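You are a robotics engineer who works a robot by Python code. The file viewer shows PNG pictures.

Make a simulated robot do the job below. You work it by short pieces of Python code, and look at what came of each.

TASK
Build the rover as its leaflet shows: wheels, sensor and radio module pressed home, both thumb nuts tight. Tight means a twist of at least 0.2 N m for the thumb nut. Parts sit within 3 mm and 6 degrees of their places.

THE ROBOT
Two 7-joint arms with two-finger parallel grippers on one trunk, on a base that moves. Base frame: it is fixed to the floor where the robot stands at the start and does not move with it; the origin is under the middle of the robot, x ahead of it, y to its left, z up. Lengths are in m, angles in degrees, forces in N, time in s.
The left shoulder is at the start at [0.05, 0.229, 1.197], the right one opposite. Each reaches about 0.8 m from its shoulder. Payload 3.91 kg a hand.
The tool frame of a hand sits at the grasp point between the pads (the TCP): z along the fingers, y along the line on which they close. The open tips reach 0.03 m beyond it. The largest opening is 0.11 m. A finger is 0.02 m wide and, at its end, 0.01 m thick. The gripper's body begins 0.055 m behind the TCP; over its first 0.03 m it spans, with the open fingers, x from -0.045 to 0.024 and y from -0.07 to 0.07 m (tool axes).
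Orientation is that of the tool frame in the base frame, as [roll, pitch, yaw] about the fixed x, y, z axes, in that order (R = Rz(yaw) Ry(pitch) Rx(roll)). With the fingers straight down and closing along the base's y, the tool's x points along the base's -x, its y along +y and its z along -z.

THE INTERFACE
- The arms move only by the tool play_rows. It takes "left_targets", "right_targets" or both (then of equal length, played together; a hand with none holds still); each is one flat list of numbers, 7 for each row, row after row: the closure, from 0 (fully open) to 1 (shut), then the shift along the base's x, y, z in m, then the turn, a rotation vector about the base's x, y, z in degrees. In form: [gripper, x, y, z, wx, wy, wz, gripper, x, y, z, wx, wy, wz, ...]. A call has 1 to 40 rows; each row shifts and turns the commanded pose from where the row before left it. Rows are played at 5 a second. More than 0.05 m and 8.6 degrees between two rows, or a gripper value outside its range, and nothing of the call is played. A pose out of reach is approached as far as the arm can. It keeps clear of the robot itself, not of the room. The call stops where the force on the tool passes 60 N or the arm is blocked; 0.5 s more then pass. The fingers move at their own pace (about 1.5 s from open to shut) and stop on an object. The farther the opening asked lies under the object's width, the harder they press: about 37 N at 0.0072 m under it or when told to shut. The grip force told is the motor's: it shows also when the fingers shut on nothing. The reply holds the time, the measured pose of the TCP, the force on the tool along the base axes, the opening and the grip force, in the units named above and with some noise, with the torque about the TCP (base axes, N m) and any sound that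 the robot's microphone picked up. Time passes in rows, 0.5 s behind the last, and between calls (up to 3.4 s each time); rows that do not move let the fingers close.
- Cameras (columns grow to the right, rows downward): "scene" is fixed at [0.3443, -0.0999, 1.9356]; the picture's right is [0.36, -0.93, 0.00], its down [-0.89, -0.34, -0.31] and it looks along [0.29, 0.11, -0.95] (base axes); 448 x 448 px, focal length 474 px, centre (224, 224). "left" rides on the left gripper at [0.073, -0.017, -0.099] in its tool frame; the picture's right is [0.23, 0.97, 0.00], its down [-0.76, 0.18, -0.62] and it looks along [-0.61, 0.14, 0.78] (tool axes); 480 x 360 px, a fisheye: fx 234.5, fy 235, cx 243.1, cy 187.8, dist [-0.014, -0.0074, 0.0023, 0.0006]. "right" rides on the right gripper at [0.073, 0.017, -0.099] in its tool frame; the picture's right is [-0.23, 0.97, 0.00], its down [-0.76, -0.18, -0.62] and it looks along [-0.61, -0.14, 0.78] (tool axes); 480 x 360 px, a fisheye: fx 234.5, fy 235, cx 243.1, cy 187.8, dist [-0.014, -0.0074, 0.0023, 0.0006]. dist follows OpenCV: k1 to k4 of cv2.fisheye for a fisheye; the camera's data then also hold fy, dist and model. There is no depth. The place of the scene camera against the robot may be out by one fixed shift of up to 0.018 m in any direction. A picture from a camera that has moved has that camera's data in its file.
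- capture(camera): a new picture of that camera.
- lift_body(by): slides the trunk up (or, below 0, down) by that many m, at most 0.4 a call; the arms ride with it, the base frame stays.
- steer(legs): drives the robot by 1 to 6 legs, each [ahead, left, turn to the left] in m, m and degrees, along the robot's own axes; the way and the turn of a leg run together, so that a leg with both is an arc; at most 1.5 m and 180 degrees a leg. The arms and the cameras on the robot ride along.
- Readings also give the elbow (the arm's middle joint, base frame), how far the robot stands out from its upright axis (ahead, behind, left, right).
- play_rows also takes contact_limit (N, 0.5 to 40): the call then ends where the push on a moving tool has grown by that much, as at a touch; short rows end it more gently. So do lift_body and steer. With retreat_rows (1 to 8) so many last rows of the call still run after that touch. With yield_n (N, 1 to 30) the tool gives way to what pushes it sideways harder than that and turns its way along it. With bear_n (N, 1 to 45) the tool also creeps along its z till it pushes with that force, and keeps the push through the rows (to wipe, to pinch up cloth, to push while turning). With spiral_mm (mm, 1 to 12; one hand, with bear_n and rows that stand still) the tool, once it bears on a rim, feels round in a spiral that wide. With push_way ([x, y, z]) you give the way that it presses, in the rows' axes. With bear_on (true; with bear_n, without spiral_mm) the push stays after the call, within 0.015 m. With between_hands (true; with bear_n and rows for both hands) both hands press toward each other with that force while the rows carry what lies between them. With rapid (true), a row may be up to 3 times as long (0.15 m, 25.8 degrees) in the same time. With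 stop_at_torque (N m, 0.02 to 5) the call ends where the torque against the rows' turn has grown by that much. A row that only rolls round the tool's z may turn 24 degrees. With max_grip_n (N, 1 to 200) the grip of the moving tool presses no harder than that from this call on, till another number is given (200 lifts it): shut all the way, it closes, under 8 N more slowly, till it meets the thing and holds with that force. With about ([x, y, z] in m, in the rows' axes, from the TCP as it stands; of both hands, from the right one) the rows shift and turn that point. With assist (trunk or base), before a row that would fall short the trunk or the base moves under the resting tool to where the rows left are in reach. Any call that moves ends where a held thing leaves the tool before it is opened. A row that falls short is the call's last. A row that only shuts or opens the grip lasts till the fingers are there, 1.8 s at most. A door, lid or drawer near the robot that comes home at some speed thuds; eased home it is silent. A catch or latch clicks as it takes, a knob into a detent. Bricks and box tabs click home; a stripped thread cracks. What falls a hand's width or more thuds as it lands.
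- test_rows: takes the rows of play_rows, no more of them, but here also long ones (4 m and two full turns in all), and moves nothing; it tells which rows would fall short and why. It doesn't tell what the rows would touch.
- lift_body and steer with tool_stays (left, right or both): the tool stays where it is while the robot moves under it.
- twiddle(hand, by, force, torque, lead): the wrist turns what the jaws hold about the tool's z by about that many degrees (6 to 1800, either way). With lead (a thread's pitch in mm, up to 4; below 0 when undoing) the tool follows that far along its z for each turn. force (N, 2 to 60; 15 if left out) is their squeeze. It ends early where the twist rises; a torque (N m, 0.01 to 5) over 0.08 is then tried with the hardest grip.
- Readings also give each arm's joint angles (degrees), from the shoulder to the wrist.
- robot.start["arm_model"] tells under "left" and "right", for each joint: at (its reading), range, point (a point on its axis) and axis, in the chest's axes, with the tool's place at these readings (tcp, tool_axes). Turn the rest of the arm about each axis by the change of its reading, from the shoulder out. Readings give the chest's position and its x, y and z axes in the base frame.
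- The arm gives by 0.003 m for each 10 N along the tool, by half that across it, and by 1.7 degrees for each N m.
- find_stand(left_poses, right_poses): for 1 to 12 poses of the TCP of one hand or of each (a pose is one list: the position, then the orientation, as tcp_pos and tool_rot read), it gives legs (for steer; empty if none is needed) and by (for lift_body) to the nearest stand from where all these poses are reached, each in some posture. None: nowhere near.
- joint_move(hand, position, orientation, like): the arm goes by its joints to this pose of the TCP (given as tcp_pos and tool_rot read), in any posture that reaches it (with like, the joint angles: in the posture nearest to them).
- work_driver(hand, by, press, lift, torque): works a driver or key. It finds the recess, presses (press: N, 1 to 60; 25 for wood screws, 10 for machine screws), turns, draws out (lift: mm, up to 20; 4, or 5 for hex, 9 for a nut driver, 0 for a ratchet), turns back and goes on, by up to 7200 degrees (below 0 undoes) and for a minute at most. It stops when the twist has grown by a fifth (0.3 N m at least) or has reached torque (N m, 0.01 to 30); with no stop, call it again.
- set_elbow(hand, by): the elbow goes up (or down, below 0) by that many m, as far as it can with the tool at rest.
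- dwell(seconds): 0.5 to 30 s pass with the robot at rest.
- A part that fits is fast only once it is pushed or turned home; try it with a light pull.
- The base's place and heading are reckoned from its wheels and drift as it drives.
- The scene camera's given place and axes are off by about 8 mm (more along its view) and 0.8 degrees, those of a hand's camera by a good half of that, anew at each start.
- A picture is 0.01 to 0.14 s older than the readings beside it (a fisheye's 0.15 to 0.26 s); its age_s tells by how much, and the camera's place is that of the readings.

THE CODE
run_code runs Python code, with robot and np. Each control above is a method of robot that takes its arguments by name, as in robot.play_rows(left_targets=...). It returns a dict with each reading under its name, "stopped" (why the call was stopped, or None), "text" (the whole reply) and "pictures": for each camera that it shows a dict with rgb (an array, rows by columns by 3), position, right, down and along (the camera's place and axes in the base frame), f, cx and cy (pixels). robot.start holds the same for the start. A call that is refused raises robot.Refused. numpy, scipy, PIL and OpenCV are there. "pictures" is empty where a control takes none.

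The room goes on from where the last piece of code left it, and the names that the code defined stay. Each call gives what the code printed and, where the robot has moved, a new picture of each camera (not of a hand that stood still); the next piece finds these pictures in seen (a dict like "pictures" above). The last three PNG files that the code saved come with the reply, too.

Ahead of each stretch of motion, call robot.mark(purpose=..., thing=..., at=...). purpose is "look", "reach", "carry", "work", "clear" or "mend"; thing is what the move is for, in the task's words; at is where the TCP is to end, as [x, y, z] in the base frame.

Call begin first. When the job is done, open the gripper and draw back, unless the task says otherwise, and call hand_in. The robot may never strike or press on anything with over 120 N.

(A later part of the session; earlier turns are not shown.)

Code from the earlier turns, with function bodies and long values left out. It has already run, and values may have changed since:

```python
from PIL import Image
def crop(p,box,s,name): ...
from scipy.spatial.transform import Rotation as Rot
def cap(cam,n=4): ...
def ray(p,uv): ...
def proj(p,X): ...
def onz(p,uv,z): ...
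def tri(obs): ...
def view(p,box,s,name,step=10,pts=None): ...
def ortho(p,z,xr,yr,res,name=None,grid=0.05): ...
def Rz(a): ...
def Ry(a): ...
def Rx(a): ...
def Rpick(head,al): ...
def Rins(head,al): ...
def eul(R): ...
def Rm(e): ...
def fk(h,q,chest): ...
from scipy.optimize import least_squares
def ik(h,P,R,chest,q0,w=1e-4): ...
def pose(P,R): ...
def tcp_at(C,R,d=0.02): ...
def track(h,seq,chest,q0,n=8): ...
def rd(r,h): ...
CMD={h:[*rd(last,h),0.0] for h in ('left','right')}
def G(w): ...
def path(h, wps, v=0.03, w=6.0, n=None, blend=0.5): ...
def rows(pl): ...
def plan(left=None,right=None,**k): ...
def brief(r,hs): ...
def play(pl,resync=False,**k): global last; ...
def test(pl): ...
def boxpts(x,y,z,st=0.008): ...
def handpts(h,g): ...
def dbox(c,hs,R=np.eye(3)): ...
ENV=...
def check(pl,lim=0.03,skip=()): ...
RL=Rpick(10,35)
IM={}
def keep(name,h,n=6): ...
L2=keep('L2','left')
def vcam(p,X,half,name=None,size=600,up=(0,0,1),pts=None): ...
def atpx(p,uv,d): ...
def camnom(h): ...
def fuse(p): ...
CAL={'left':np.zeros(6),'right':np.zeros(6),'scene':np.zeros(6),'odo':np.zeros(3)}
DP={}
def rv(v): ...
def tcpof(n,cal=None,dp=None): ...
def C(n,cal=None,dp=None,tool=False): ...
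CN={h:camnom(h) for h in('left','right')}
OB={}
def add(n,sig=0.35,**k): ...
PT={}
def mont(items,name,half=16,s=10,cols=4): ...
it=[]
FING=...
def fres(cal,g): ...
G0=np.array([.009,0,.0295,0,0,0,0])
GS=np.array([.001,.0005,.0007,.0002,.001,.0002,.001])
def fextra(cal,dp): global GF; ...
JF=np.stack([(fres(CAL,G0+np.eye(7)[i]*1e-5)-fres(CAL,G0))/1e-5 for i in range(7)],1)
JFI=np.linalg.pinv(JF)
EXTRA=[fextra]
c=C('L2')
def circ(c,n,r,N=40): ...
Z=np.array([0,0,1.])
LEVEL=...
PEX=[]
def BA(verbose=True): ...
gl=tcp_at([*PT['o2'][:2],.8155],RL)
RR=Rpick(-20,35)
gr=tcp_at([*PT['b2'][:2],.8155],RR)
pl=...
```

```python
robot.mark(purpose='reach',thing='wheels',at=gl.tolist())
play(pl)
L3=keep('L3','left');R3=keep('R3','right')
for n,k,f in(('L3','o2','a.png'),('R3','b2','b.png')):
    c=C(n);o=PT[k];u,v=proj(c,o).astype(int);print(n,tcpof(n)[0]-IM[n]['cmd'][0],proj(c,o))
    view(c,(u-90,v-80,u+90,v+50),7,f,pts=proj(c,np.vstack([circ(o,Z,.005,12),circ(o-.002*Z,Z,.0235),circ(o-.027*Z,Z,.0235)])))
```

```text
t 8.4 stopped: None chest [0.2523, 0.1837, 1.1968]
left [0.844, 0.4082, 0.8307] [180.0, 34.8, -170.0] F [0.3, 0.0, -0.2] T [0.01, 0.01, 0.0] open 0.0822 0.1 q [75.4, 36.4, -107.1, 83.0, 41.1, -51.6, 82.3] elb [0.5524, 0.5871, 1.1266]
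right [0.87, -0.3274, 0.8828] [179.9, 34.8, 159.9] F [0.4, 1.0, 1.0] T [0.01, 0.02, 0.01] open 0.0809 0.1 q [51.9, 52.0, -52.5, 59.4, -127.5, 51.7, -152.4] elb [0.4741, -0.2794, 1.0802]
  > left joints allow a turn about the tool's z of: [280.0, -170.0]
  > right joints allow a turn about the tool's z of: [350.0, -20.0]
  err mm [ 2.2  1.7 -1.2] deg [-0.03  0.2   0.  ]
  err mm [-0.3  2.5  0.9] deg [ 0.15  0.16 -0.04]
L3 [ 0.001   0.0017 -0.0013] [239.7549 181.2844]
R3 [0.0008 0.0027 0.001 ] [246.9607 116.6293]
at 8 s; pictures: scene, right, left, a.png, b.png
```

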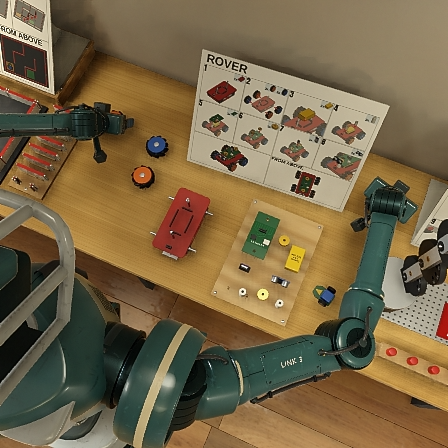

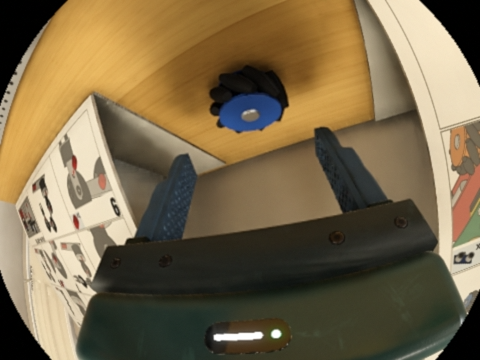

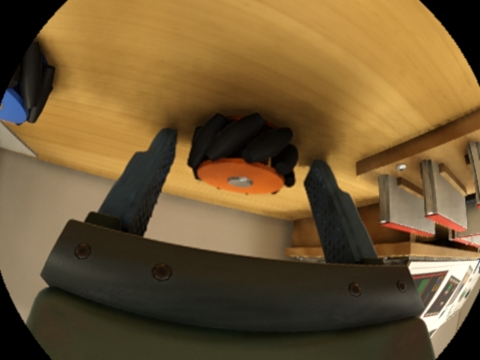

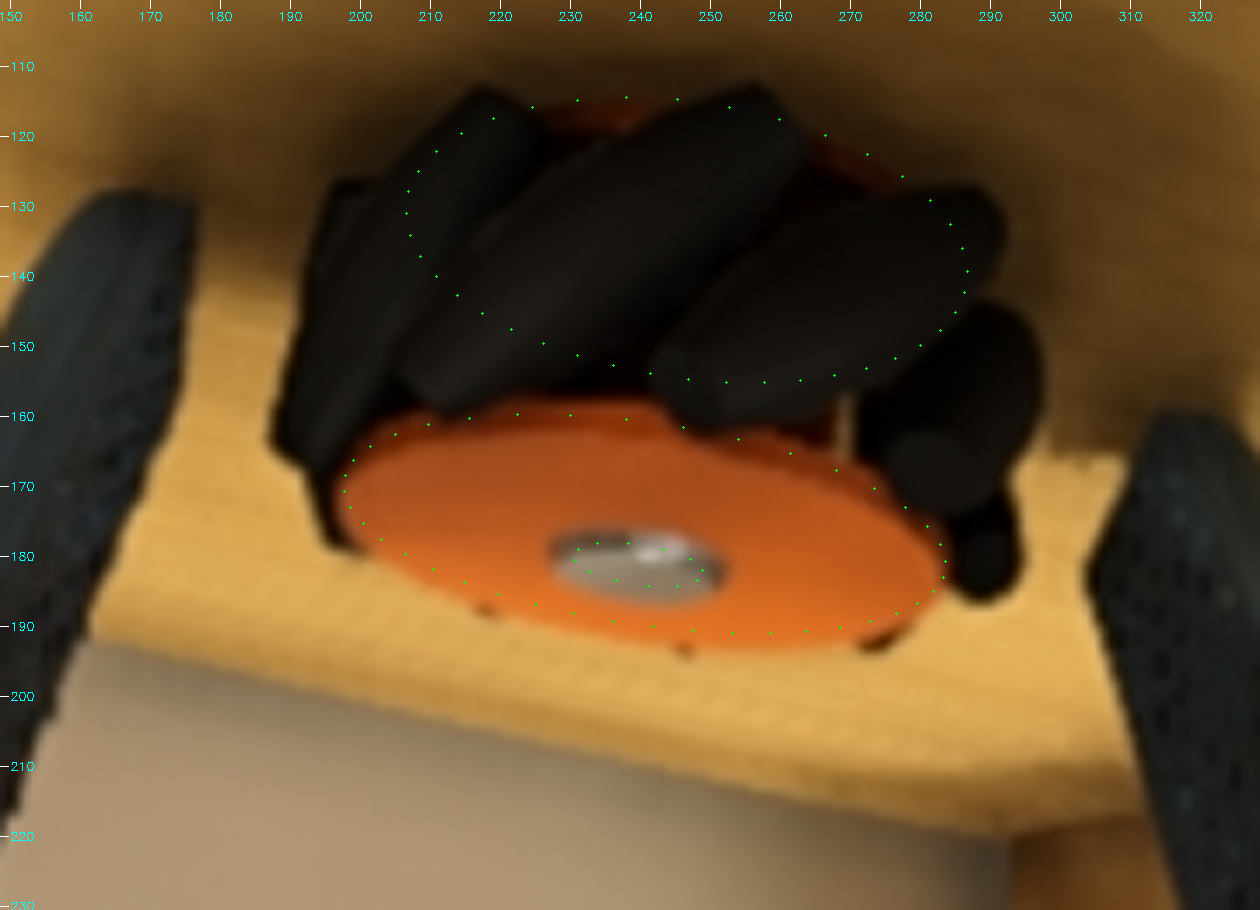

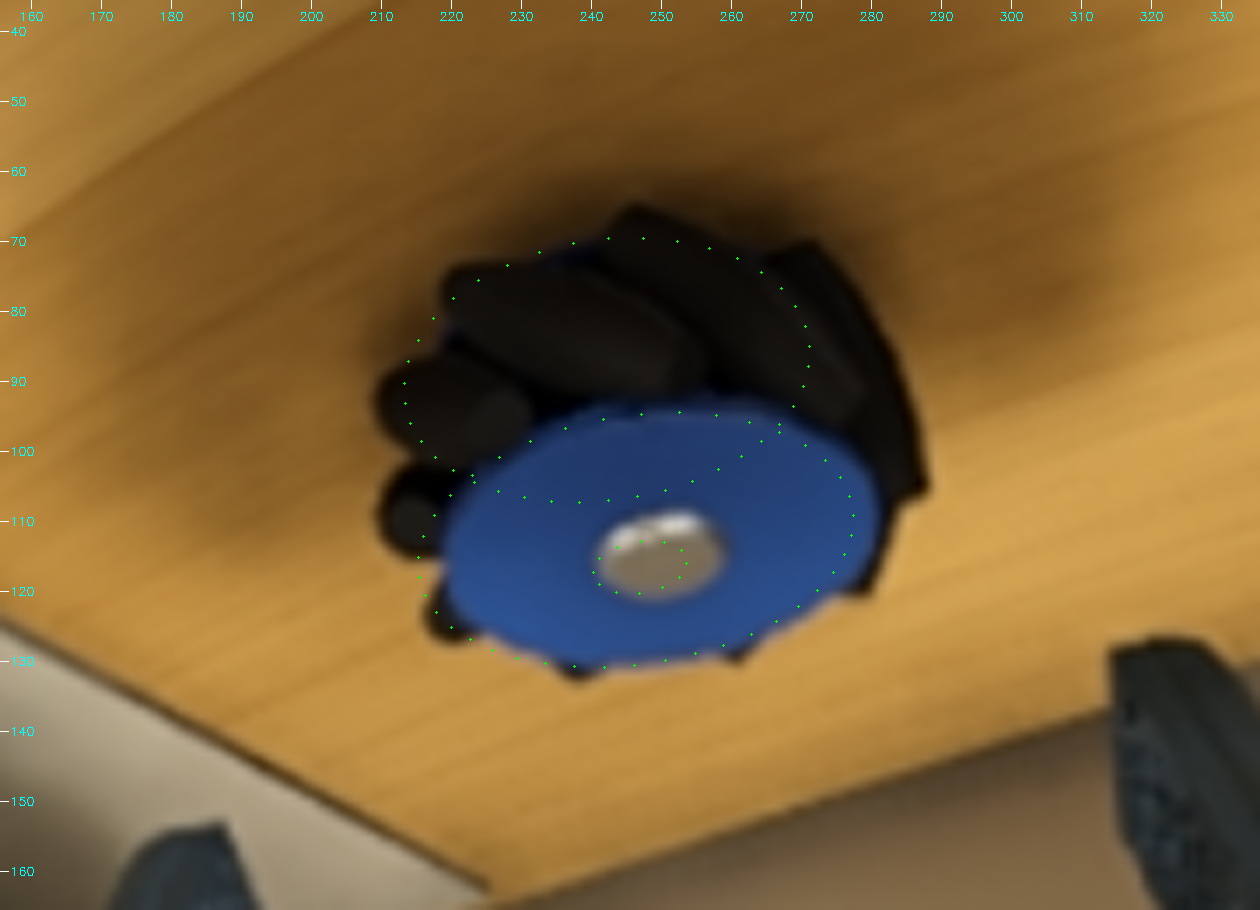

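```python
add('L3',o2=(239.8,183.3,.5));add('R3',b2=(249.8,116.4,.5))
BA(['o2','b2','aFR','aFL'])
def sync(n,g=0.7):
    h=IM[n]['hand'];P,R=tcpof(n);e=P-CMD[h][0];w=Rot.from_matrix(R@CMD[h][1].T).as_rotvec()
    CMD[h][0]=CMD[h][0]+g*e;CMD[h][1]=rv(g*w)@CMD[h][1];print('sync',n,np.round(e*1e3,1),np.round(np.degrees(w),2))
sync('L3',.9);sync('R3',.9)
gr=tcp_at([*PT['b2'][:2],.815],RR)
pl=plan(right=[(gr+[-.002,0,.012],RR),(gr,RR,None,1.5)],v=.02)
def ext(p,gs):
    Ps,Rs,g=p;n=len(gs)
    return np.r_[Ps,[Ps[-1]]*n],np.r_[Rs,[Rs[-1]]*n],np.r_[g,gs]
def still(h,gs): return ext((np.array([CMD[h][0]]),np.array([CMD[h][1]]),np.array([CMD[h][2]])),gs)
n=len(pl['right'][0])-1
pl={'right':ext(pl['right'],[1,1,1]),'left':still('left',[1]*(n+3))}
robot.mark(purpose='reach',thing='wheels',at=gr.tolist())
play(pl)
L4=keep('L4','left');R4=keep('R4','right')
for n,k,f in(('L4','o2','a.png'),('R4','b2','b.png')):
    c=C(n);o=PT[k];u,v=proj(c,o).astype(int);print(n,tcpof(n)[0]-IM[n]['cmd'][0],proj(c,o))
    view(c,(u-90,v-80,u+90,v+50),7,f,pts=proj(c,np.vstack([circ(o,Z,.0065,12),circ(o-.002*Z,Z,.0235),circ(o-.028*Z,Z,.0235)])))
```

```text
aFR [0.6909 0.0586 0.8388] [1.5 0.9 1.4] {'R1': 0.6, 'L1': 0.5, 'S0': 0.3, 'L0': 0.2}
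o2 [0.8521 0.4083 0.8252] [1.8 0.8 1.1] {'R1': 0.1, 'L1': 0.0, 'S0': 0.2, 'L2': 0.2, 'L3': 0.1}
aFL [0.6944 0.177  0.8388] [1.6 1.  1.5] {'L1': 0.3, 'S0': 0.2, 'L0': 0.5}
b2 [ 0.8955 -0.335   0.8252] [1.7 1.  1.1] {'L1': 1.1, 'S0': 0.3, 'R2': 0.2, 'R3': 0.2}
left [-2.1 -0.7 10. ] [-0.14 -0.68 -0.4 ] sd [0.5 0.4 1.1]
right [ 1.7 -5.9 -2.4] [ 0.11 -0.1  -0.35] sd [0.6 0.3 1.2]
cost 35.856270694581454
sync L3 [ 1.   1.6 -1.5] [-0.04  0.23  0.01]
sync R3 [0.6 2.2 1. ] [ 0.11  0.21 -0.08]
t 11.1 stopped: None chest [0.2523, 0.1837, 1.1968]
right [0.8849, -0.3314, 0.8313] [179.9, 35.5, 159.7] F [-0.5, 0.5, 1.5] T [0.01, 0.0, 0.01] open 0.0581 36.5 q [51.8, 44.6, -53.7, 45.2, -126.8, 43.1, -158.0] elb [0.4917, -0.2509, 1.0623]
left [0.8439, 0.408, 0.8309] [180.0, 34.8, -170.0] F [0.8, 0.6, 0.7] T [0.0, -0.01, 0.02] open 0.0575 36.6 q [75.5, 36.4, -107.1, 83.0, 41.1, -51.7, 82.3] elb [0.5524, 0.5871, 1.1266]
  > left_mean force: [0.11, -0.01, 0.15]
  > right_mean force: [0.49, 0.04, 0.02]
  > left joints allow a turn about the tool's z of: [280.0, -170.0]
  > right joints allow a turn about the tool's z of: [350.0, -10.0]
  err mm [ 0.1 -0.3 -0.1] deg [-0.1  -0.5  -0.24]
  err mm [1.3 0.  0.4] deg [ 0.   -0.01 -0.01]
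L4 [0.0001 0.     0.0003] [240.1644 182.5105]
R4 [ 0.0004 -0.0001  0.0002] [254.7906 174.7216]
at 11 s; pictures: scene, right, left, a.png, b.png
```

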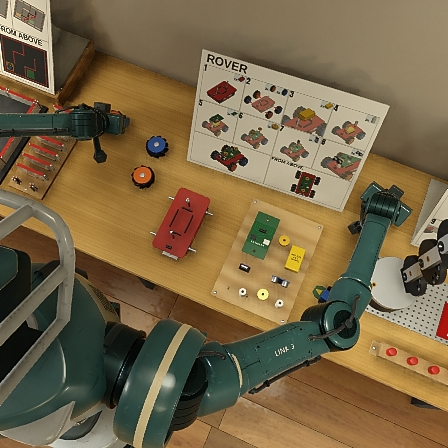

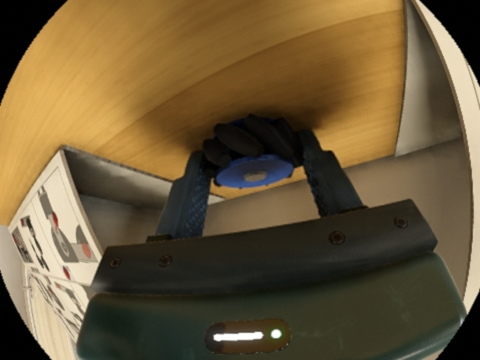

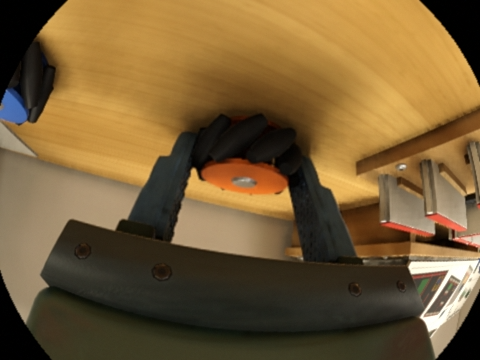

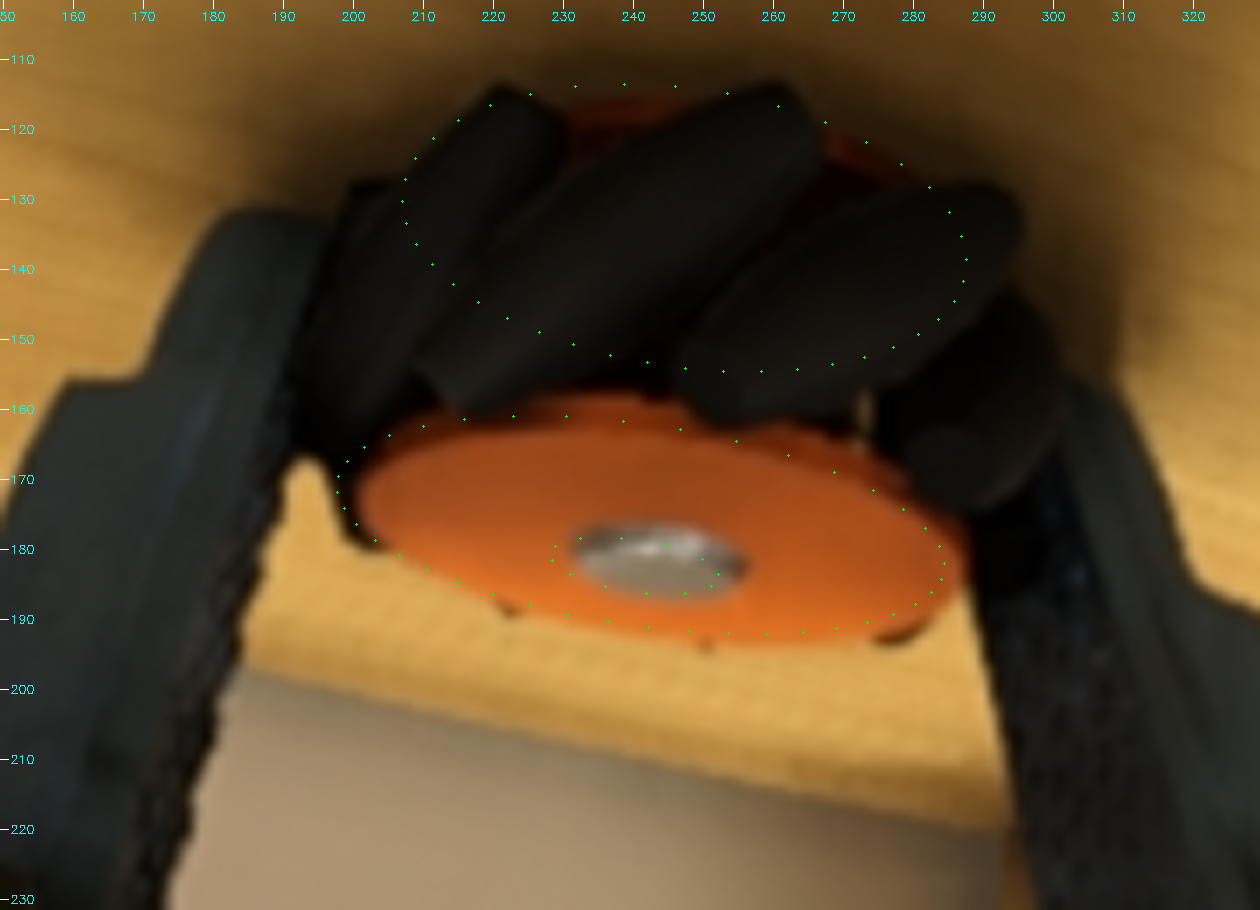

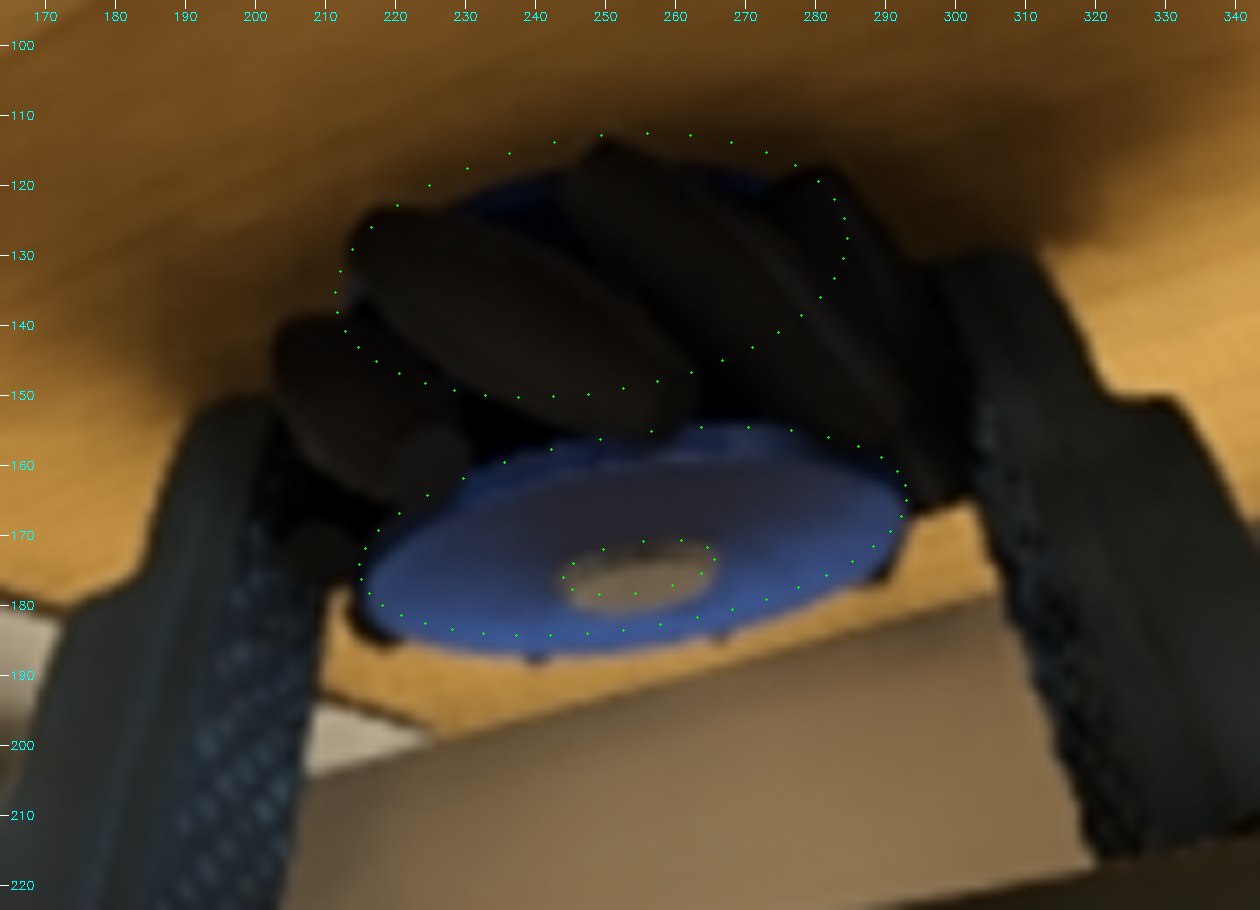

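```python
def inhand(n,uv,Xw):
    # hub-top point and wheel normal in the tool frame
    P,R=tcpof(n);c=C(n,tool=True);o,d=ray(c,uv);Xt=R.T@(Xw-P)
    X=o+d*((Xt-o)@d);Rm_=Rot.from_matrix([R,IM[n]['cmd'][1]]).mean().as_matrix()
    return X,Rm_.T@Z
WH={'left':inhand('L4',(244.1,183.9),PT['o2']),'right':inhand('R4',(254.3,177.4),PT['b2'])};print(WH)
for h in WH: WH[h][0][1]=0;WH[h][1][1]=0
YAW=-2.25;EX=Rz(YAW)[:,0];EY=Rz(YAW)[:,1]
TH=0.028
def wpose(h,tip,gap,dz=0):
    X,nt=WH[h];s=1 if h=='left' else -1
    al=np.degrees(np.arctan2(-nt[0],-nt[2]));R=Rins(YAW-s*90,al)
    hub=tip+s*EY*(gap+TH)+dz*Z
    return hub-R@X,R
PLt,RLi=wpose('left',PT['aFL'],.026,.012);PRt,RRi=wpose('right',PT['aFR'],.026,.012)
print(RLi@WH['left'][1],RRi@WH['right'][1],PLt,PRt)
def mid(A,B,s): return rv(Rot.from_matrix(B@A.T).as_rotvec()*s)@A
pl=plan(left=[(gl+[-.01,-.005,.04],RL),([.76,.33,.90],mid(RL,RLi,.5)),(PLt+[0,.01,.012],mid(RL,RLi,.95)),(PLt,RLi)],
 right=[(gr+[-.015,.003,.05],RR),([.815,-.28,.945],RR),([.765,-.15,.96],mid(RR,RRi,.15)),([.70,-.03,.91],mid(RR,RRi,.85)),(PRt,RRi)],w=7)
check(pl,0.03);test(pl)
```

```text
{'left': (array([-0.0045,  0.0009,  0.0094]), array([-0.5704,  0.    , -0.8214])), 'right': (array([-0.0065, -0.0006,  0.0108]), array([-0.5766,  0.0003, -0.817 ]))}
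[ 0.0393  0.9992 -0.    ] [-0.0393 -0.9992  0.    ] [0.6967 0.2362 0.8599] [ 0.6886 -0.0004  0.8623]
left 28 rows; q [ 53.  41. -80.  89. 117. -43. 107.] e 0.0 elbow [0.503  0.6006 1.0521] {'finger-table': (0.0027, 0)}
right 28 rows; q [ 23.  47. -35.  91. -77.  67. -77.] e 0.0 elbow [ 0.4032 -0.2633  0.9998] {'finger-table': (0.0036, 0), 'body-leaflet': (0.0168, 0), 'body-leaflet2': (0.0298, 0), 'wrist-modelarm': (0.0266, 2), 'forearm-modelarm': (0.0119, 2), 'body-modelarm': (0.0195, 5), 'motor-tray': (0.0152, 28), 'body-radio': (0.0288, 28), 'motor-board': (0.0262, 28)}
every row is in reach
at 11 s; pictures: scene
```

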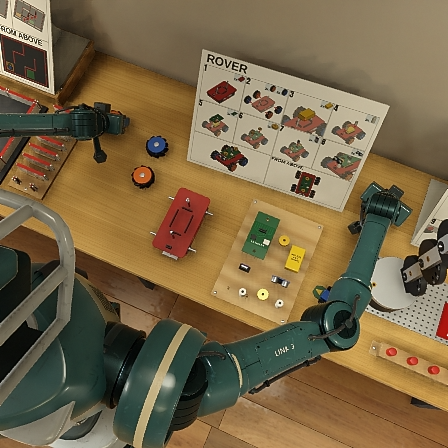

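```python
pl=plan(left=[(gl+[-.01,-.005,.04],RL),([.76,.33,.91],mid(RL,RLi,.5)),(PLt+[0,.008,.02],mid(RL,RLi,.95)),(PLt,RLi)],
 right=[(gr+[-.015,.003,.05],RR),([.815,-.28,.945],RR),([.765,-.15,.96],mid(RR,RRi,.15)),([.70,-.03,.91],mid(RR,RRi,.85)),(PRt,RRi)],w=7)
robot.mark(purpose='carry',thing='wheels',at=PLt.tolist())
play(pl)
L5=keep('L5','left');R5=keep('R5','right')
def overlay(n,name,box=(0,0,480,270),s=3):
    c=C(n);uv=proj(c,np.array(list(PT.values())));view(c,box,s,name,20 if s<5 else 10,pts=uv)
    print(n,{k:tuple(np.round(u,1).tolist()) for k,u in zip(PT,uv) if box[0]<u[0]<box[2] and box[1]<u[1]<box[3]})
overlay('L5','a.png');overlay('R5','b.png')
```

```text
t 17.2 stopped: None chest [0.2524, 0.1836, 1.197]
left [0.697, 0.2364, 0.8626] [179.7, -55.3, -91.8] F [-0.7, -0.4, -0.9] T [-0.02, 0.01, -0.01] open 0.0575 36.7 q [53.2, 40.5, -79.4, 89.4, 116.0, -43.8, 107.8] elb [0.5033, 0.6031, 1.0517]
right [0.6895, 0.0002, 0.8613] [179.7, -54.4, 88.1] F [-0.5, -0.3, -0.3] T [0.0, -0.01, -0.02] open 0.0581 36.5 q [23.1, 47.3, -35.5, 91.3, -76.4, 66.4, -76.8] elb [0.4054, -0.2656, 1.0017]
  > left joints allow a turn about the tool's z of: [280.0, -90.0]
  > right joints allow a turn about the tool's z of: [260.0, -90.0]
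  err mm [0.3 0.2 2.7] deg [-0.07  0.17  0.2 ]
  err mm [ 0.9  0.6 -1. ] deg [-0.39 -0.16  0.11]
L5 {'aNR': (351.7, 53.8), 'aFR': (262.4, 22.1), 'stand': (356.8, 120.3), 'sock': (387.5, 90.8), 'studN': (394.5, 51.8), 'studF': (289.5, 3.2), 'o1': (174.1, 246.8), 'b1': (49.9, 223.0), 'sNR': (349.1, 3.5), 'sNL': (368.0, 53.6), 'spL': (357.8, 14.6), 'n1': (339.7, 5.4), 'sFL': (196.5, 0.9), 'aNL': (368.5, 150.3), 'aFL': (248.9, 114.6), 'lBL': (96.5, 124.5)}
R5 {'aNR': (128.0, 144.5), 'aFR': (245.5, 112.7), 'stand': (136.6, 114.3), 'sock': (108.3, 87.2), 'studN': (104.2, 49.2), 'studF': (208.3, 7.1), 'sNL': (99.3, 246.8), 'sFL': (373.6, 208.1), 'aNL': (142.0, 52.3), 'aFL': (229.1, 24.5), 'lBL': (335.7, 28.6)}
at 17 s; pictures: scene, right, left, a.png, b.png
```

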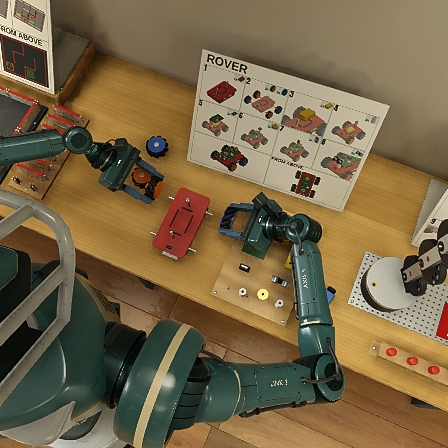

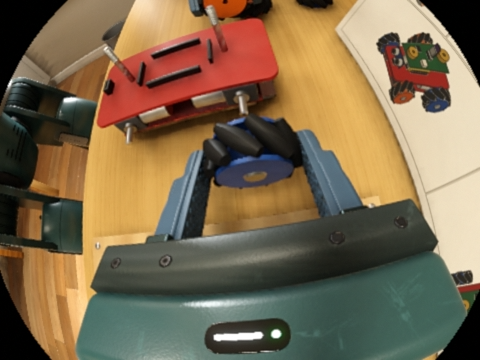

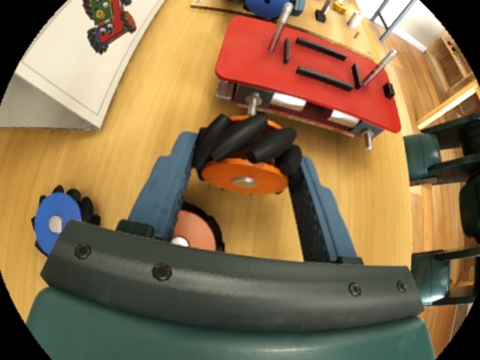

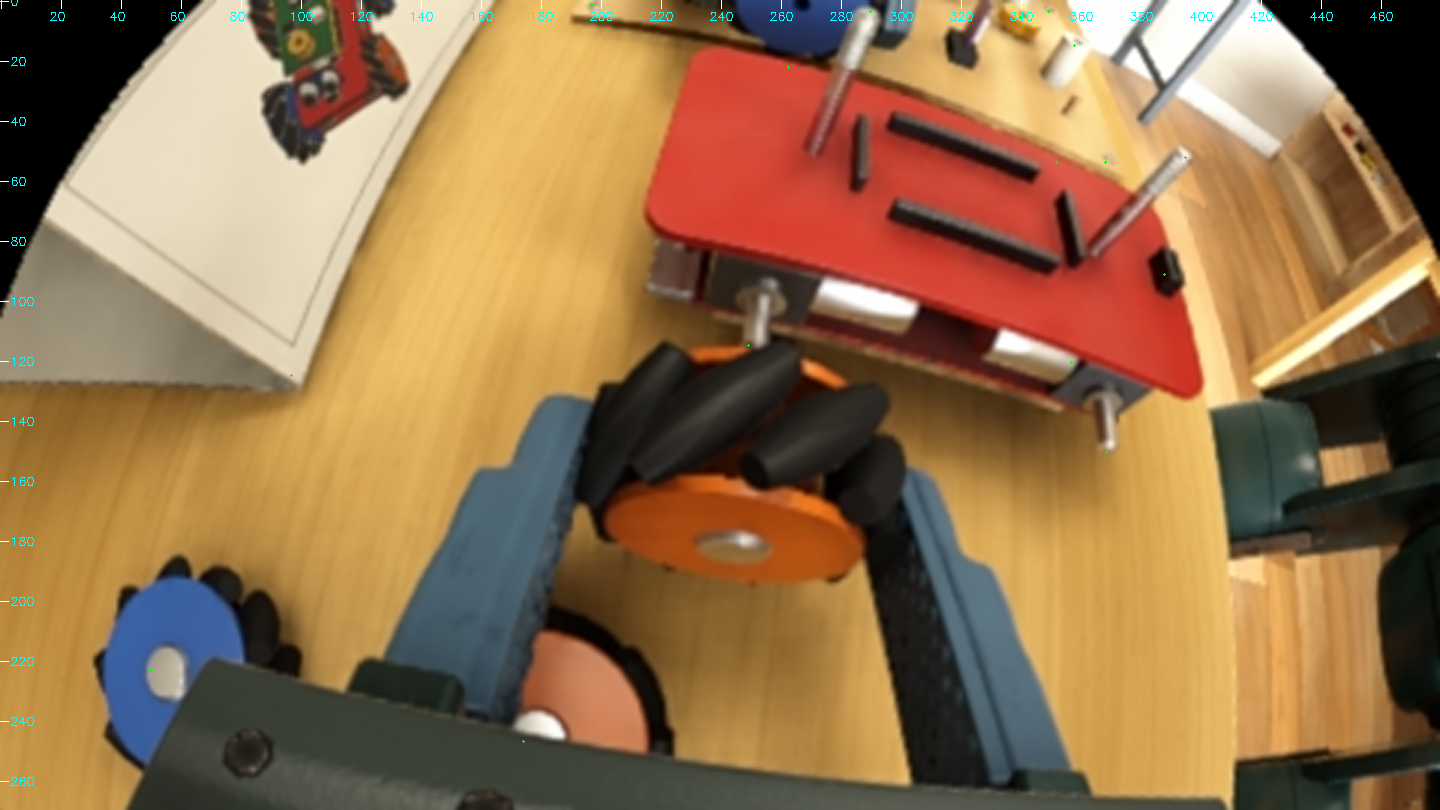

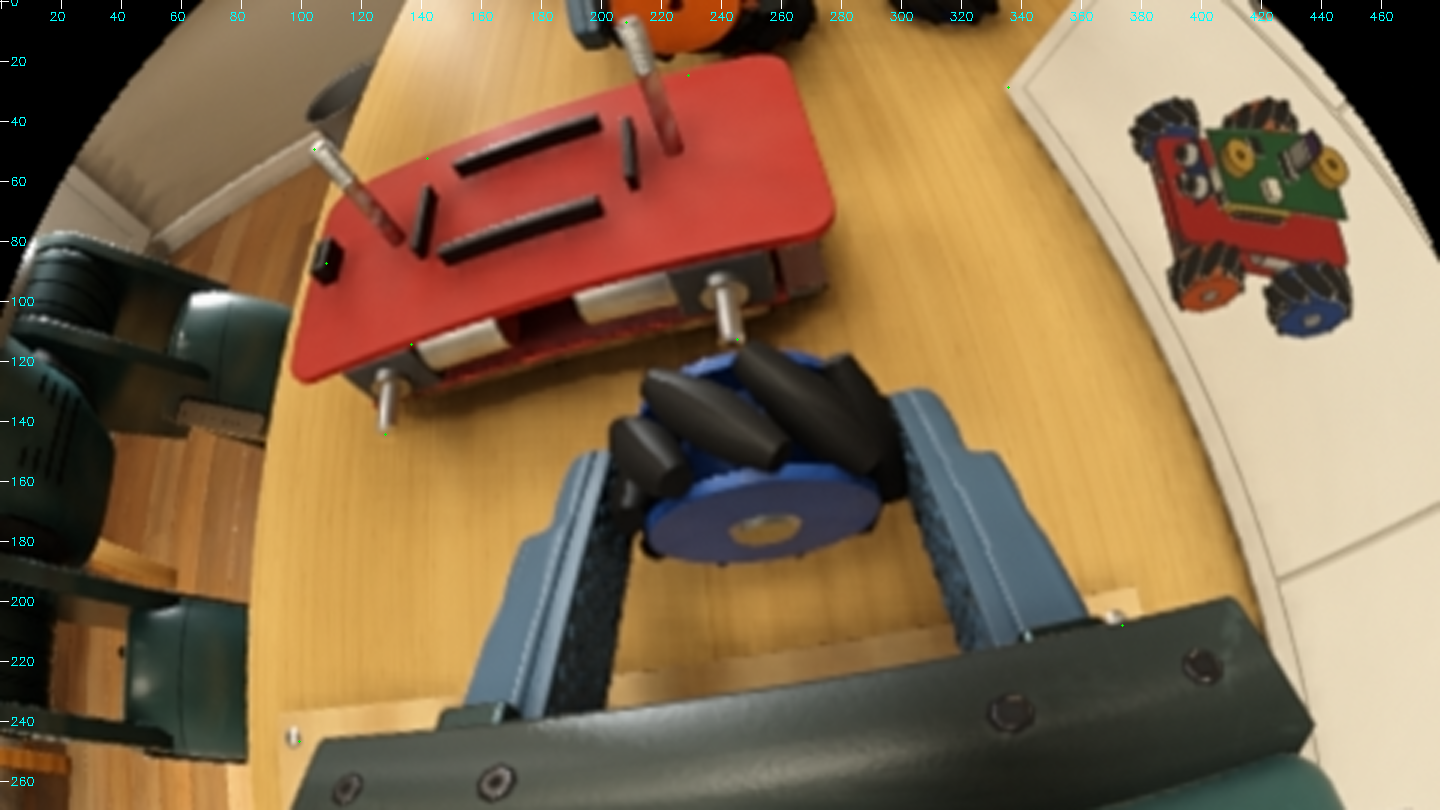

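```python
E=np.zeros((0,2))
mont([(L5,u,E) for u in [(252,105),(368,140),(390,56),(387,90),(284,14),(270,45),(364,80),(368,53),(55,223),(180,240),(197,8),(262,8)]],'a.png',16,10)
mont([(R5,u,E) for u in [(243,103),(129,135),(108,54),(109,87),(211,14),(222,45),(134,76),(98,245),(371,205),(336,28),(228,8),(254,177)]],'b.png',16,10)
view(C('L5'),(180,100,320,205),8,'c.png',pts=proj(C('L5',tool=True),np.vstack([circ(WH['left'][0],WH['left'][1],.0065,12),circ(WH['left'][0]-.002*WH['left'][1],WH['left'][1],.0235),circ(WH['left'][0]-.028*WH['left'][1],WH['left'][1],.0235)])))
```

```text
at 17 s; pictures: a.png, b.png, c.png
```

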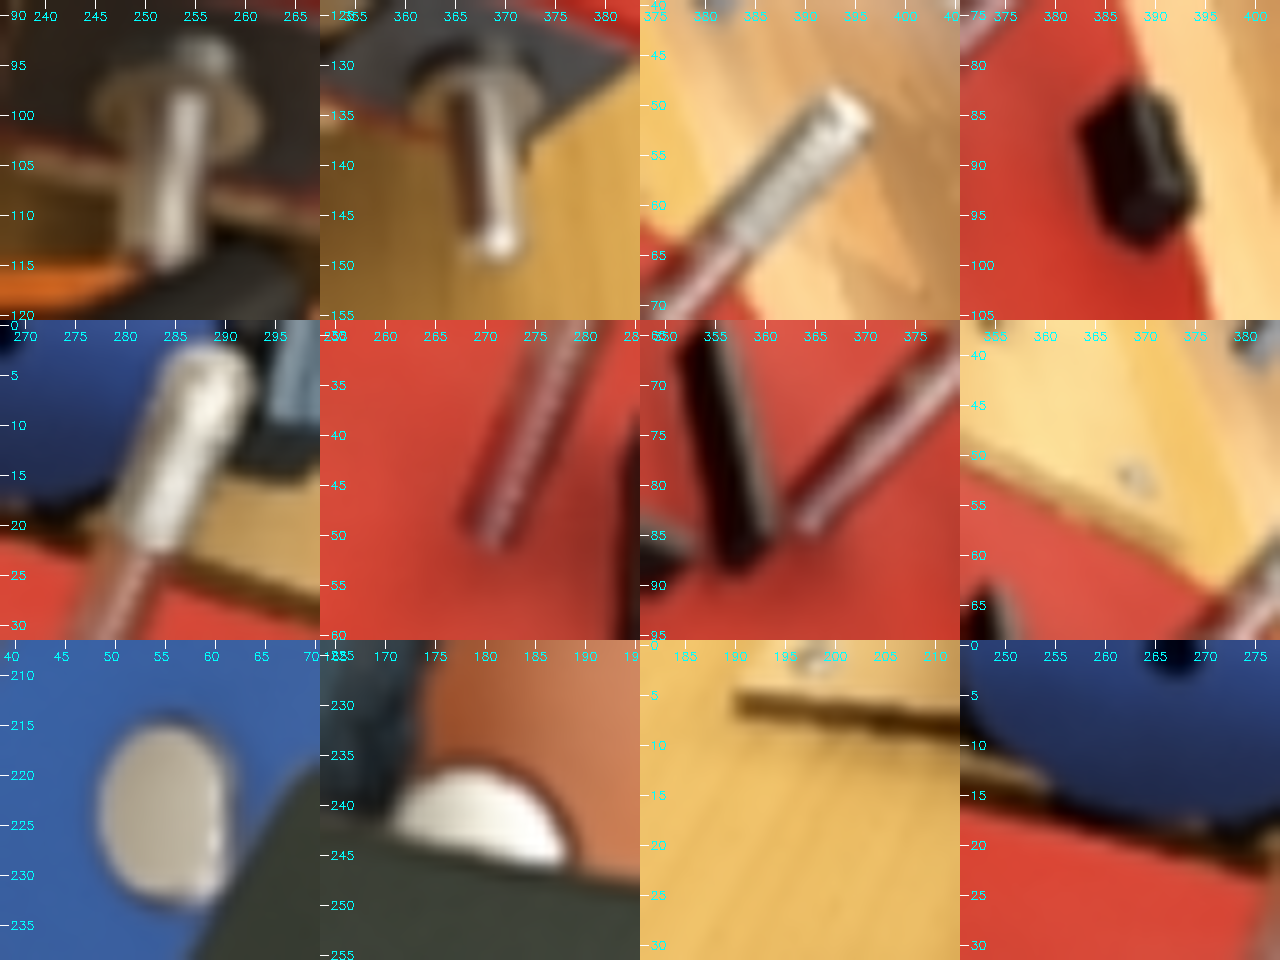

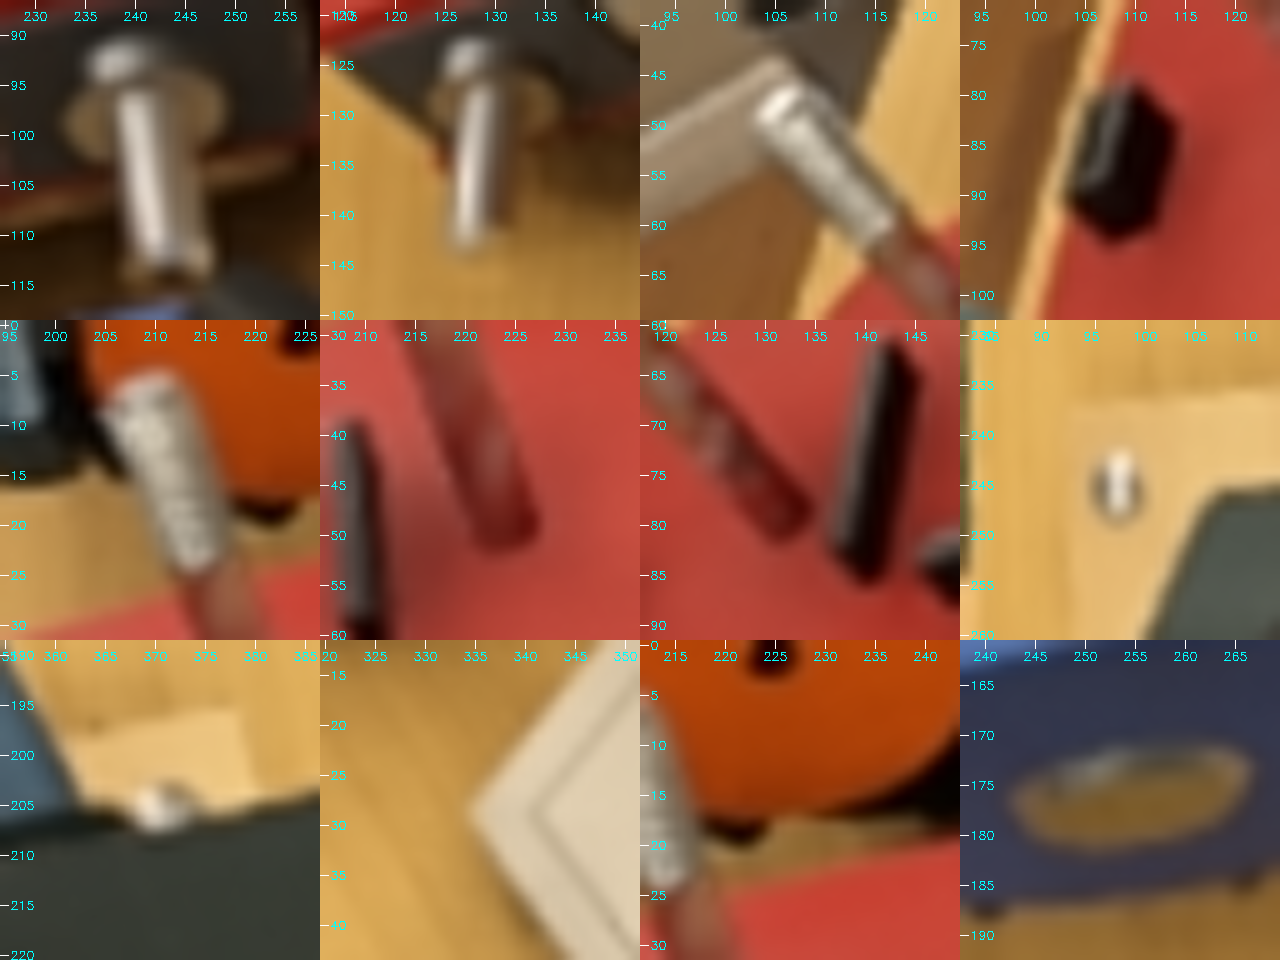

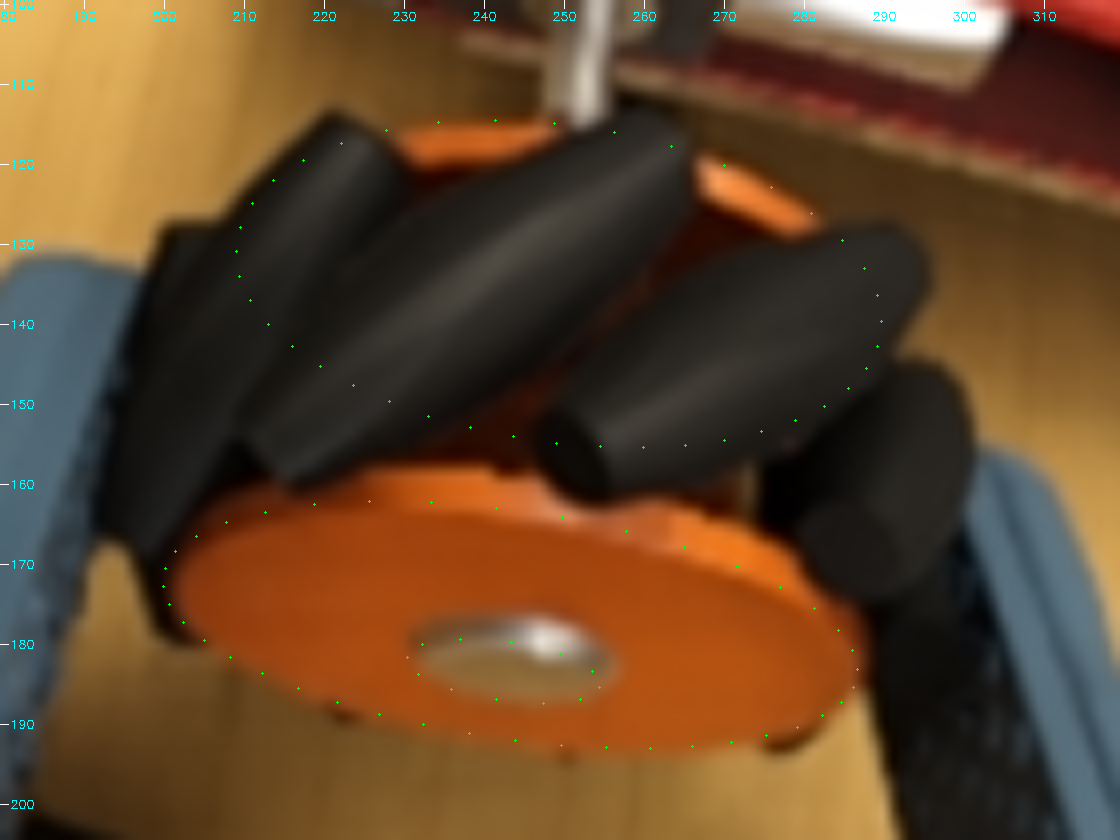

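```python
add('L5',sig=.5,cFL=(253.2,100.2),cNL=(367.2,134.8),aNL=(368.8,148.2),studN=(393.9,50.6),sock=(390.6,88),studF=(288.6,4.5),baseF=(270.7,49.2),baseN=(364,83),sNL=(368.9,52.2),b1=(54.1,223.7),o1=(179,245.3,.8),sFL=(197.8,1.7),lBL=(100,129,1))
add('R5',sig=.5,cFR=(241,98.2),aFR=(243.2,112.8),cNR=(129.8,129),aNR=(128.2,141.7),studN=(105.1,47.8),sock=(106.3,84.6),studF=(208.6,7.2),baseF=(223.8,49.2),baseN=(132,79.2),sNL=(97.3,245.3),sFL=(371,205.8),lBL=(334.5,28.8,1))
add('R1',cNR=(411,109.3,1.2),cFR=(404,155,1.2));add('L1',cNL=(150.5,66.6,1.2),cFL=(144.5,117.5,1.2))
def chassis(X):
    o=(X['studN']+X['studF'])/2;ex=X['studF']-X['studN'];ex=np.r_[ex[:2],0];ex/=np.linalg.norm(ex);ey=np.cross(Z,ex)
    L={k:np.array([(v-o)@ex,(v-o)@ey,v[2]]) for k,v in X.items()};return o,ex,ey,L
def chx(X):
    o,ex,ey,L=chassis(X);e=[]
    for s in 'NF':
        e+=list(L['base'+s][:2]-L['stud'+s][:2]);v=np.array([L[a+s+b][0] for a in 'ac' for b in 'LR']);e+=list(v-v.mean())
    v=np.array([L[a+s+b][2] for a in 'ac' for b in 'LR' for s in 'NF']);e+=list(v-v.mean())
    for a in 'ac': v=np.abs([L[a+s+b][1] for b in 'LR' for s in 'NF']);e+=list(v-v.mean())
    e+=[L['sock'][1],L['baseN'][2]-L['baseF'][2]]
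    return np.array(e)/.00015
PEX=[chx];BA();o,EX,EY,LC=chassis(PT);YAW=np.degrees(np.arctan2(EX[1],EX[0]));print(o,YAW,{k:LC[k] for k in('aFL','cFL','aNL','studF','baseF','sock')})
for n in('L5','R5'): print(n,DP[n][:3],np.degrees(DP[n][3:]),tcpof(n)[0]-IM[n]['cmd'][0],np.degrees(Rot.from_matrix(tcpof(n)[1]@IM[n]['cmd'][1].T).as_rotvec()))
for n,m,h in(('L5','R5','left'),('R5','L5','right')):
    P,R=tcpof(n);b=P+R@(WH[h][0]-TH*WH[h][1]);print(h,'bore',b,proj(C(m),b))
```

```text
aNR [0.589  0.0621 0.8395] [0.6 0.6 0.7] {'R1': 0.3, 'L1': 0.5, 'S0': 0.5, 'L0': 0.5, 'R5': 0.7}
aFR [0.6888 0.0585 0.8395] [0.5 0.5 0.7] {'R1': 1.1, 'L1': 0.1, 'S0': 0.4, 'L0': 0.2, 'R5': 0.8}
stand [0.569  0.1238 0.8038] [1.  1.  1.4] {'R1': 0.1, 'L0': 0.0, 'R0': 0.1}
sock [0.5702 0.1222 0.8611] [0.6 0.5 0.7] {'R1': 0.6, 'L1': 0.6, 'S0': 0.2, 'L0': 0.7, 'R0': 0.8, 'L5': 0.9, 'R5': 0.3}
studN [0.5966 0.1213 0.899 ] [0.5 0.4 0.6] {'R1': 0.6, 'L1': 0.7, 'S0': 0.4, 'L0': 0.7, 'L5': 0.7, 'R5': 0.3}
studF [0.6848 0.1182 0.8988] [0.5 0.4 0.6] {'R1': 0.7, 'L1': 0.6, 'S0': 0.3, 'L5': 0.7, 'R5': 0.4}
o1 [0.7275 0.2681 0.8267] [0.6 0.5 0.7] {'R1': 0.2, 'L1': 0.0, 'S0': 0.3, 'L0': 0.2, 'L5': 0.3}
b1 [0.8205 0.271  0.8266] [0.8 0.5 0.7] {'R1': 0.1, 'L1': 1.0, 'S0': 0.4, 'L2': 0.5, 'L5': 0.4}
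o2 [0.8495 0.4076 0.8267] [1.  0.6 0.7] {'R1': 0.2, 'L1': 0.1, 'S0': 0.2, 'L2': 0.2, 'L3': 0.1}
sNR [ 0.5132 -0.187   0.8057] [0.7 0.7 0.7] {'R1': 0.1, 'S0': 0.1, 'L0': 0.2}
sNL [ 0.5196 -0.0152  0.8057] [0.6 0.6 0.7] {'R1': 0.2, 'L1': 0.2, 'S0': 0.3, 'L0': 0.4, 'R0': 0.4, 'L5': 0.7, 'R5': 0.3}
sFR [ 0.7657 -0.1969  0.8056] [0.8 0.6 0.7] {'R1': 0.3, 'L1': 0.0, 'S0': 0.0, 'R2': 0.2}
spR [ 0.5462 -0.1654  0.8344] [0.7 0.7 1.1] {'R1': 0.1, 'S0': 0.0, 'L0': 0.2}
spL [ 0.5398 -0.0758  0.8344] [0.7 0.7 1.1] {'R1': 0.1, 'L1': 0.2, 'S0': 0.2}
n1 [ 0.5546 -0.1218  0.8172] [0.7 0.7 1.1] {'R1': 0.1, 'L1': 0.2, 'S0': 0.2}
n2 [ 0.6984 -0.1261  0.8173] [0.9 0.7 1.1] {'R1': 0.3, 'L1': 0.2, 'S0': 0.2}
hF [ 0.7337 -0.0703  0.8195] [0.9 0.7 1.2] {'R1': 0.1, 'L1': 0.2, 'S0': 0.2}
dot [ 0.6562 -0.3487  0.8683] [0.9 0.9 1.1] {'R1': 0.1, 'S0': 0.2, 'L0': 0.3, 'R2': 0.2}
pFL [ 0.7418 -0.3313  0.8011] [1.  1.1 1.4] {'R1': 0.5, 'S0': 0.4, 'R2': 0.2}
sFL [ 0.7721 -0.0238  0.8056] [0.6 0.5 0.7] {'L1': 0.3, 'S0': 0.1, 'L0': 0.4, 'L5': 0.4, 'R5': 0.1}
hN [ 0.6456 -0.0667  0.8195] [0.8 0.9 1.2] {'L1': 0.2, 'S0': 0.1}
aNL [0.5932 0.181  0.8395] [0.6 0.5 0.7] {'L1': 0.5, 'S0': 0.6, 'L0': 0.3, 'L5': 0.3}
aFL [0.693  0.1775 0.8395] [0.5 0.6 0.7] {'L1': 0.3, 'S0': 0.1, 'L0': 0.7}
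b2 [ 0.8934 -0.334   0.8267] [1.2 0.8 0.7] {'L1': 1.2, 'S0': 0.2, 'R2': 0.2, 'R3': 0.1}
lBR [ 0.827  -0.2379  0.8011] [2.4 2.1 3.1] {'L1': 0.2, 'S0': 0.0, 'R2': 0.1}
lBL [0.8165 0.1846 0.8031] [1.1 0.8 1.4] {'L1': 0.7, 'S0': 0.3, 'L0': 1.2, 'L5': 1.4, 'R5': 0.7}
cFL [0.6925 0.1642 0.8395] [0.5 0.6 0.7] {'L5': 0.1, 'L1': 1.3}
cNL [0.5927 0.1677 0.8395] [0.6 0.6 0.7] {'L5': 0.3, 'L1': 1.2}
baseF [0.6848 0.1182 0.8534] [0.5 0.4 0.6] {'L5': 0.2, 'R5': 0.2}
baseN [0.5966 0.1214 0.8534] [0.5 0.5 0.7] {'L5': 0.3, 'R5': 0.3}
cFR [0.6893 0.0718 0.8395] [0.5 0.6 0.7] {'R5': 0.1, 'R1': 0.8}
cNR [0.5895 0.0754 0.8395] [0.6 0.6 0.7] {'R5': 0.4, 'R1': 0.3}
left [-1.9 -0.4  8.3] [-0.09 -0.5  -0.2 ] sd [0.4 0.3 0.6]
right [ 2. -6. -4.] [ 0.12  0.   -0.46] sd [0.5 0.3 0.7]
cost 62.273047451694026
[0.6407 0.1198 0.8989] -2.0211772559450787 {'aFL': array([0.0503, 0.0595, 0.8395]), 'cFL': array([0.0502, 0.0462, 0.8395]), 'aNL': array([-0.0496,  0.0595,  0.8395]), 'studF': array([0.0441, 0.    , 0.8988]), 'baseF': array([0.0441, 0.    , 0.8534]), 'sock': array([-0.0705, -0.    ,  0.8611])}
L5 [0.0002 0.0001 0.0003] [ 0.006  -0.1205 -0.1124] [-0.0001 -0.0001  0.0021] [-0.0459  0.0253  0.0339]
R5 [-0.0004 -0.0006 -0.0001] [-0.0119 -0.0184  0.0513] [ 0.0002 -0.0003 -0.0013] [-0.3782 -0.2243  0.1842]
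left bore [0.6953 0.2028 0.8529] [224.9873   3.6608]
right bore [0.6901 0.0323 0.8493] [266.1072   3.9673]
at 17 s; pictures: none, as the robot has not moved
```

```python
WH={'left':inhand('L4',(244.1,183.9),PT['o2']),'right':inhand('R4',(254.3,177.4),PT['b2'])};print(WH)
TH=.027;T=[]
for n,m,h in(('L5','R5','left'),('R5','L5','right')):
    P,R=tcpof(n);X,nt=WH[h];b=P+R@(X-TH*nt);print(h,'bore',b,proj(C(m),b))
    T.append((IM[m],proj(C(m),b),proj(C(m),np.vstack([circ(b,R@nt,.003,12),circ(b,R@nt,.0235,60)]))))
mont(T,'a.png',30,10,2)
T=[]
for n,h in(('L5','left'),('R5','right')):
    X,nt=WH[h];c=C(n,tool=True);T.append((c,proj(c,X-.015*nt),proj(c,np.vstack([circ(X,nt,.0065,12),circ(X-.0015*nt,nt,.0235),circ(X-TH*nt,nt,.0235)]))))
mont(T,'b.png',55,6,2)
S5=keep('S5','scene');c=C('S5');pts=[]
for n,h in(('L5','left'),('R5','right')):
    P,R=tcpof(n);X,nt=WH[h];pts+=[circ(P+R@(X-d*nt),R@nt,.0235) for d in(.0015,TH)]
view(c,(110,140,270,260),8,'c.png',pts=proj(c,np.vstack(pts)))
```

```text
{'left': (array([-0.0032,  0.0006,  0.0068]), array([-0.5704,  0.    , -0.8214])), 'right': (array([-0.0054, -0.0005,  0.0083]), array([-0.5766,  0.0003, -0.817 ]))}
left bore [0.6948 0.2053 0.8555] [223.7245   1.0275]
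right bore [0.6895 0.0299 0.8517] [267.2542   1.4694]
at 17 s; pictures: a.png, b.png, c.png
```

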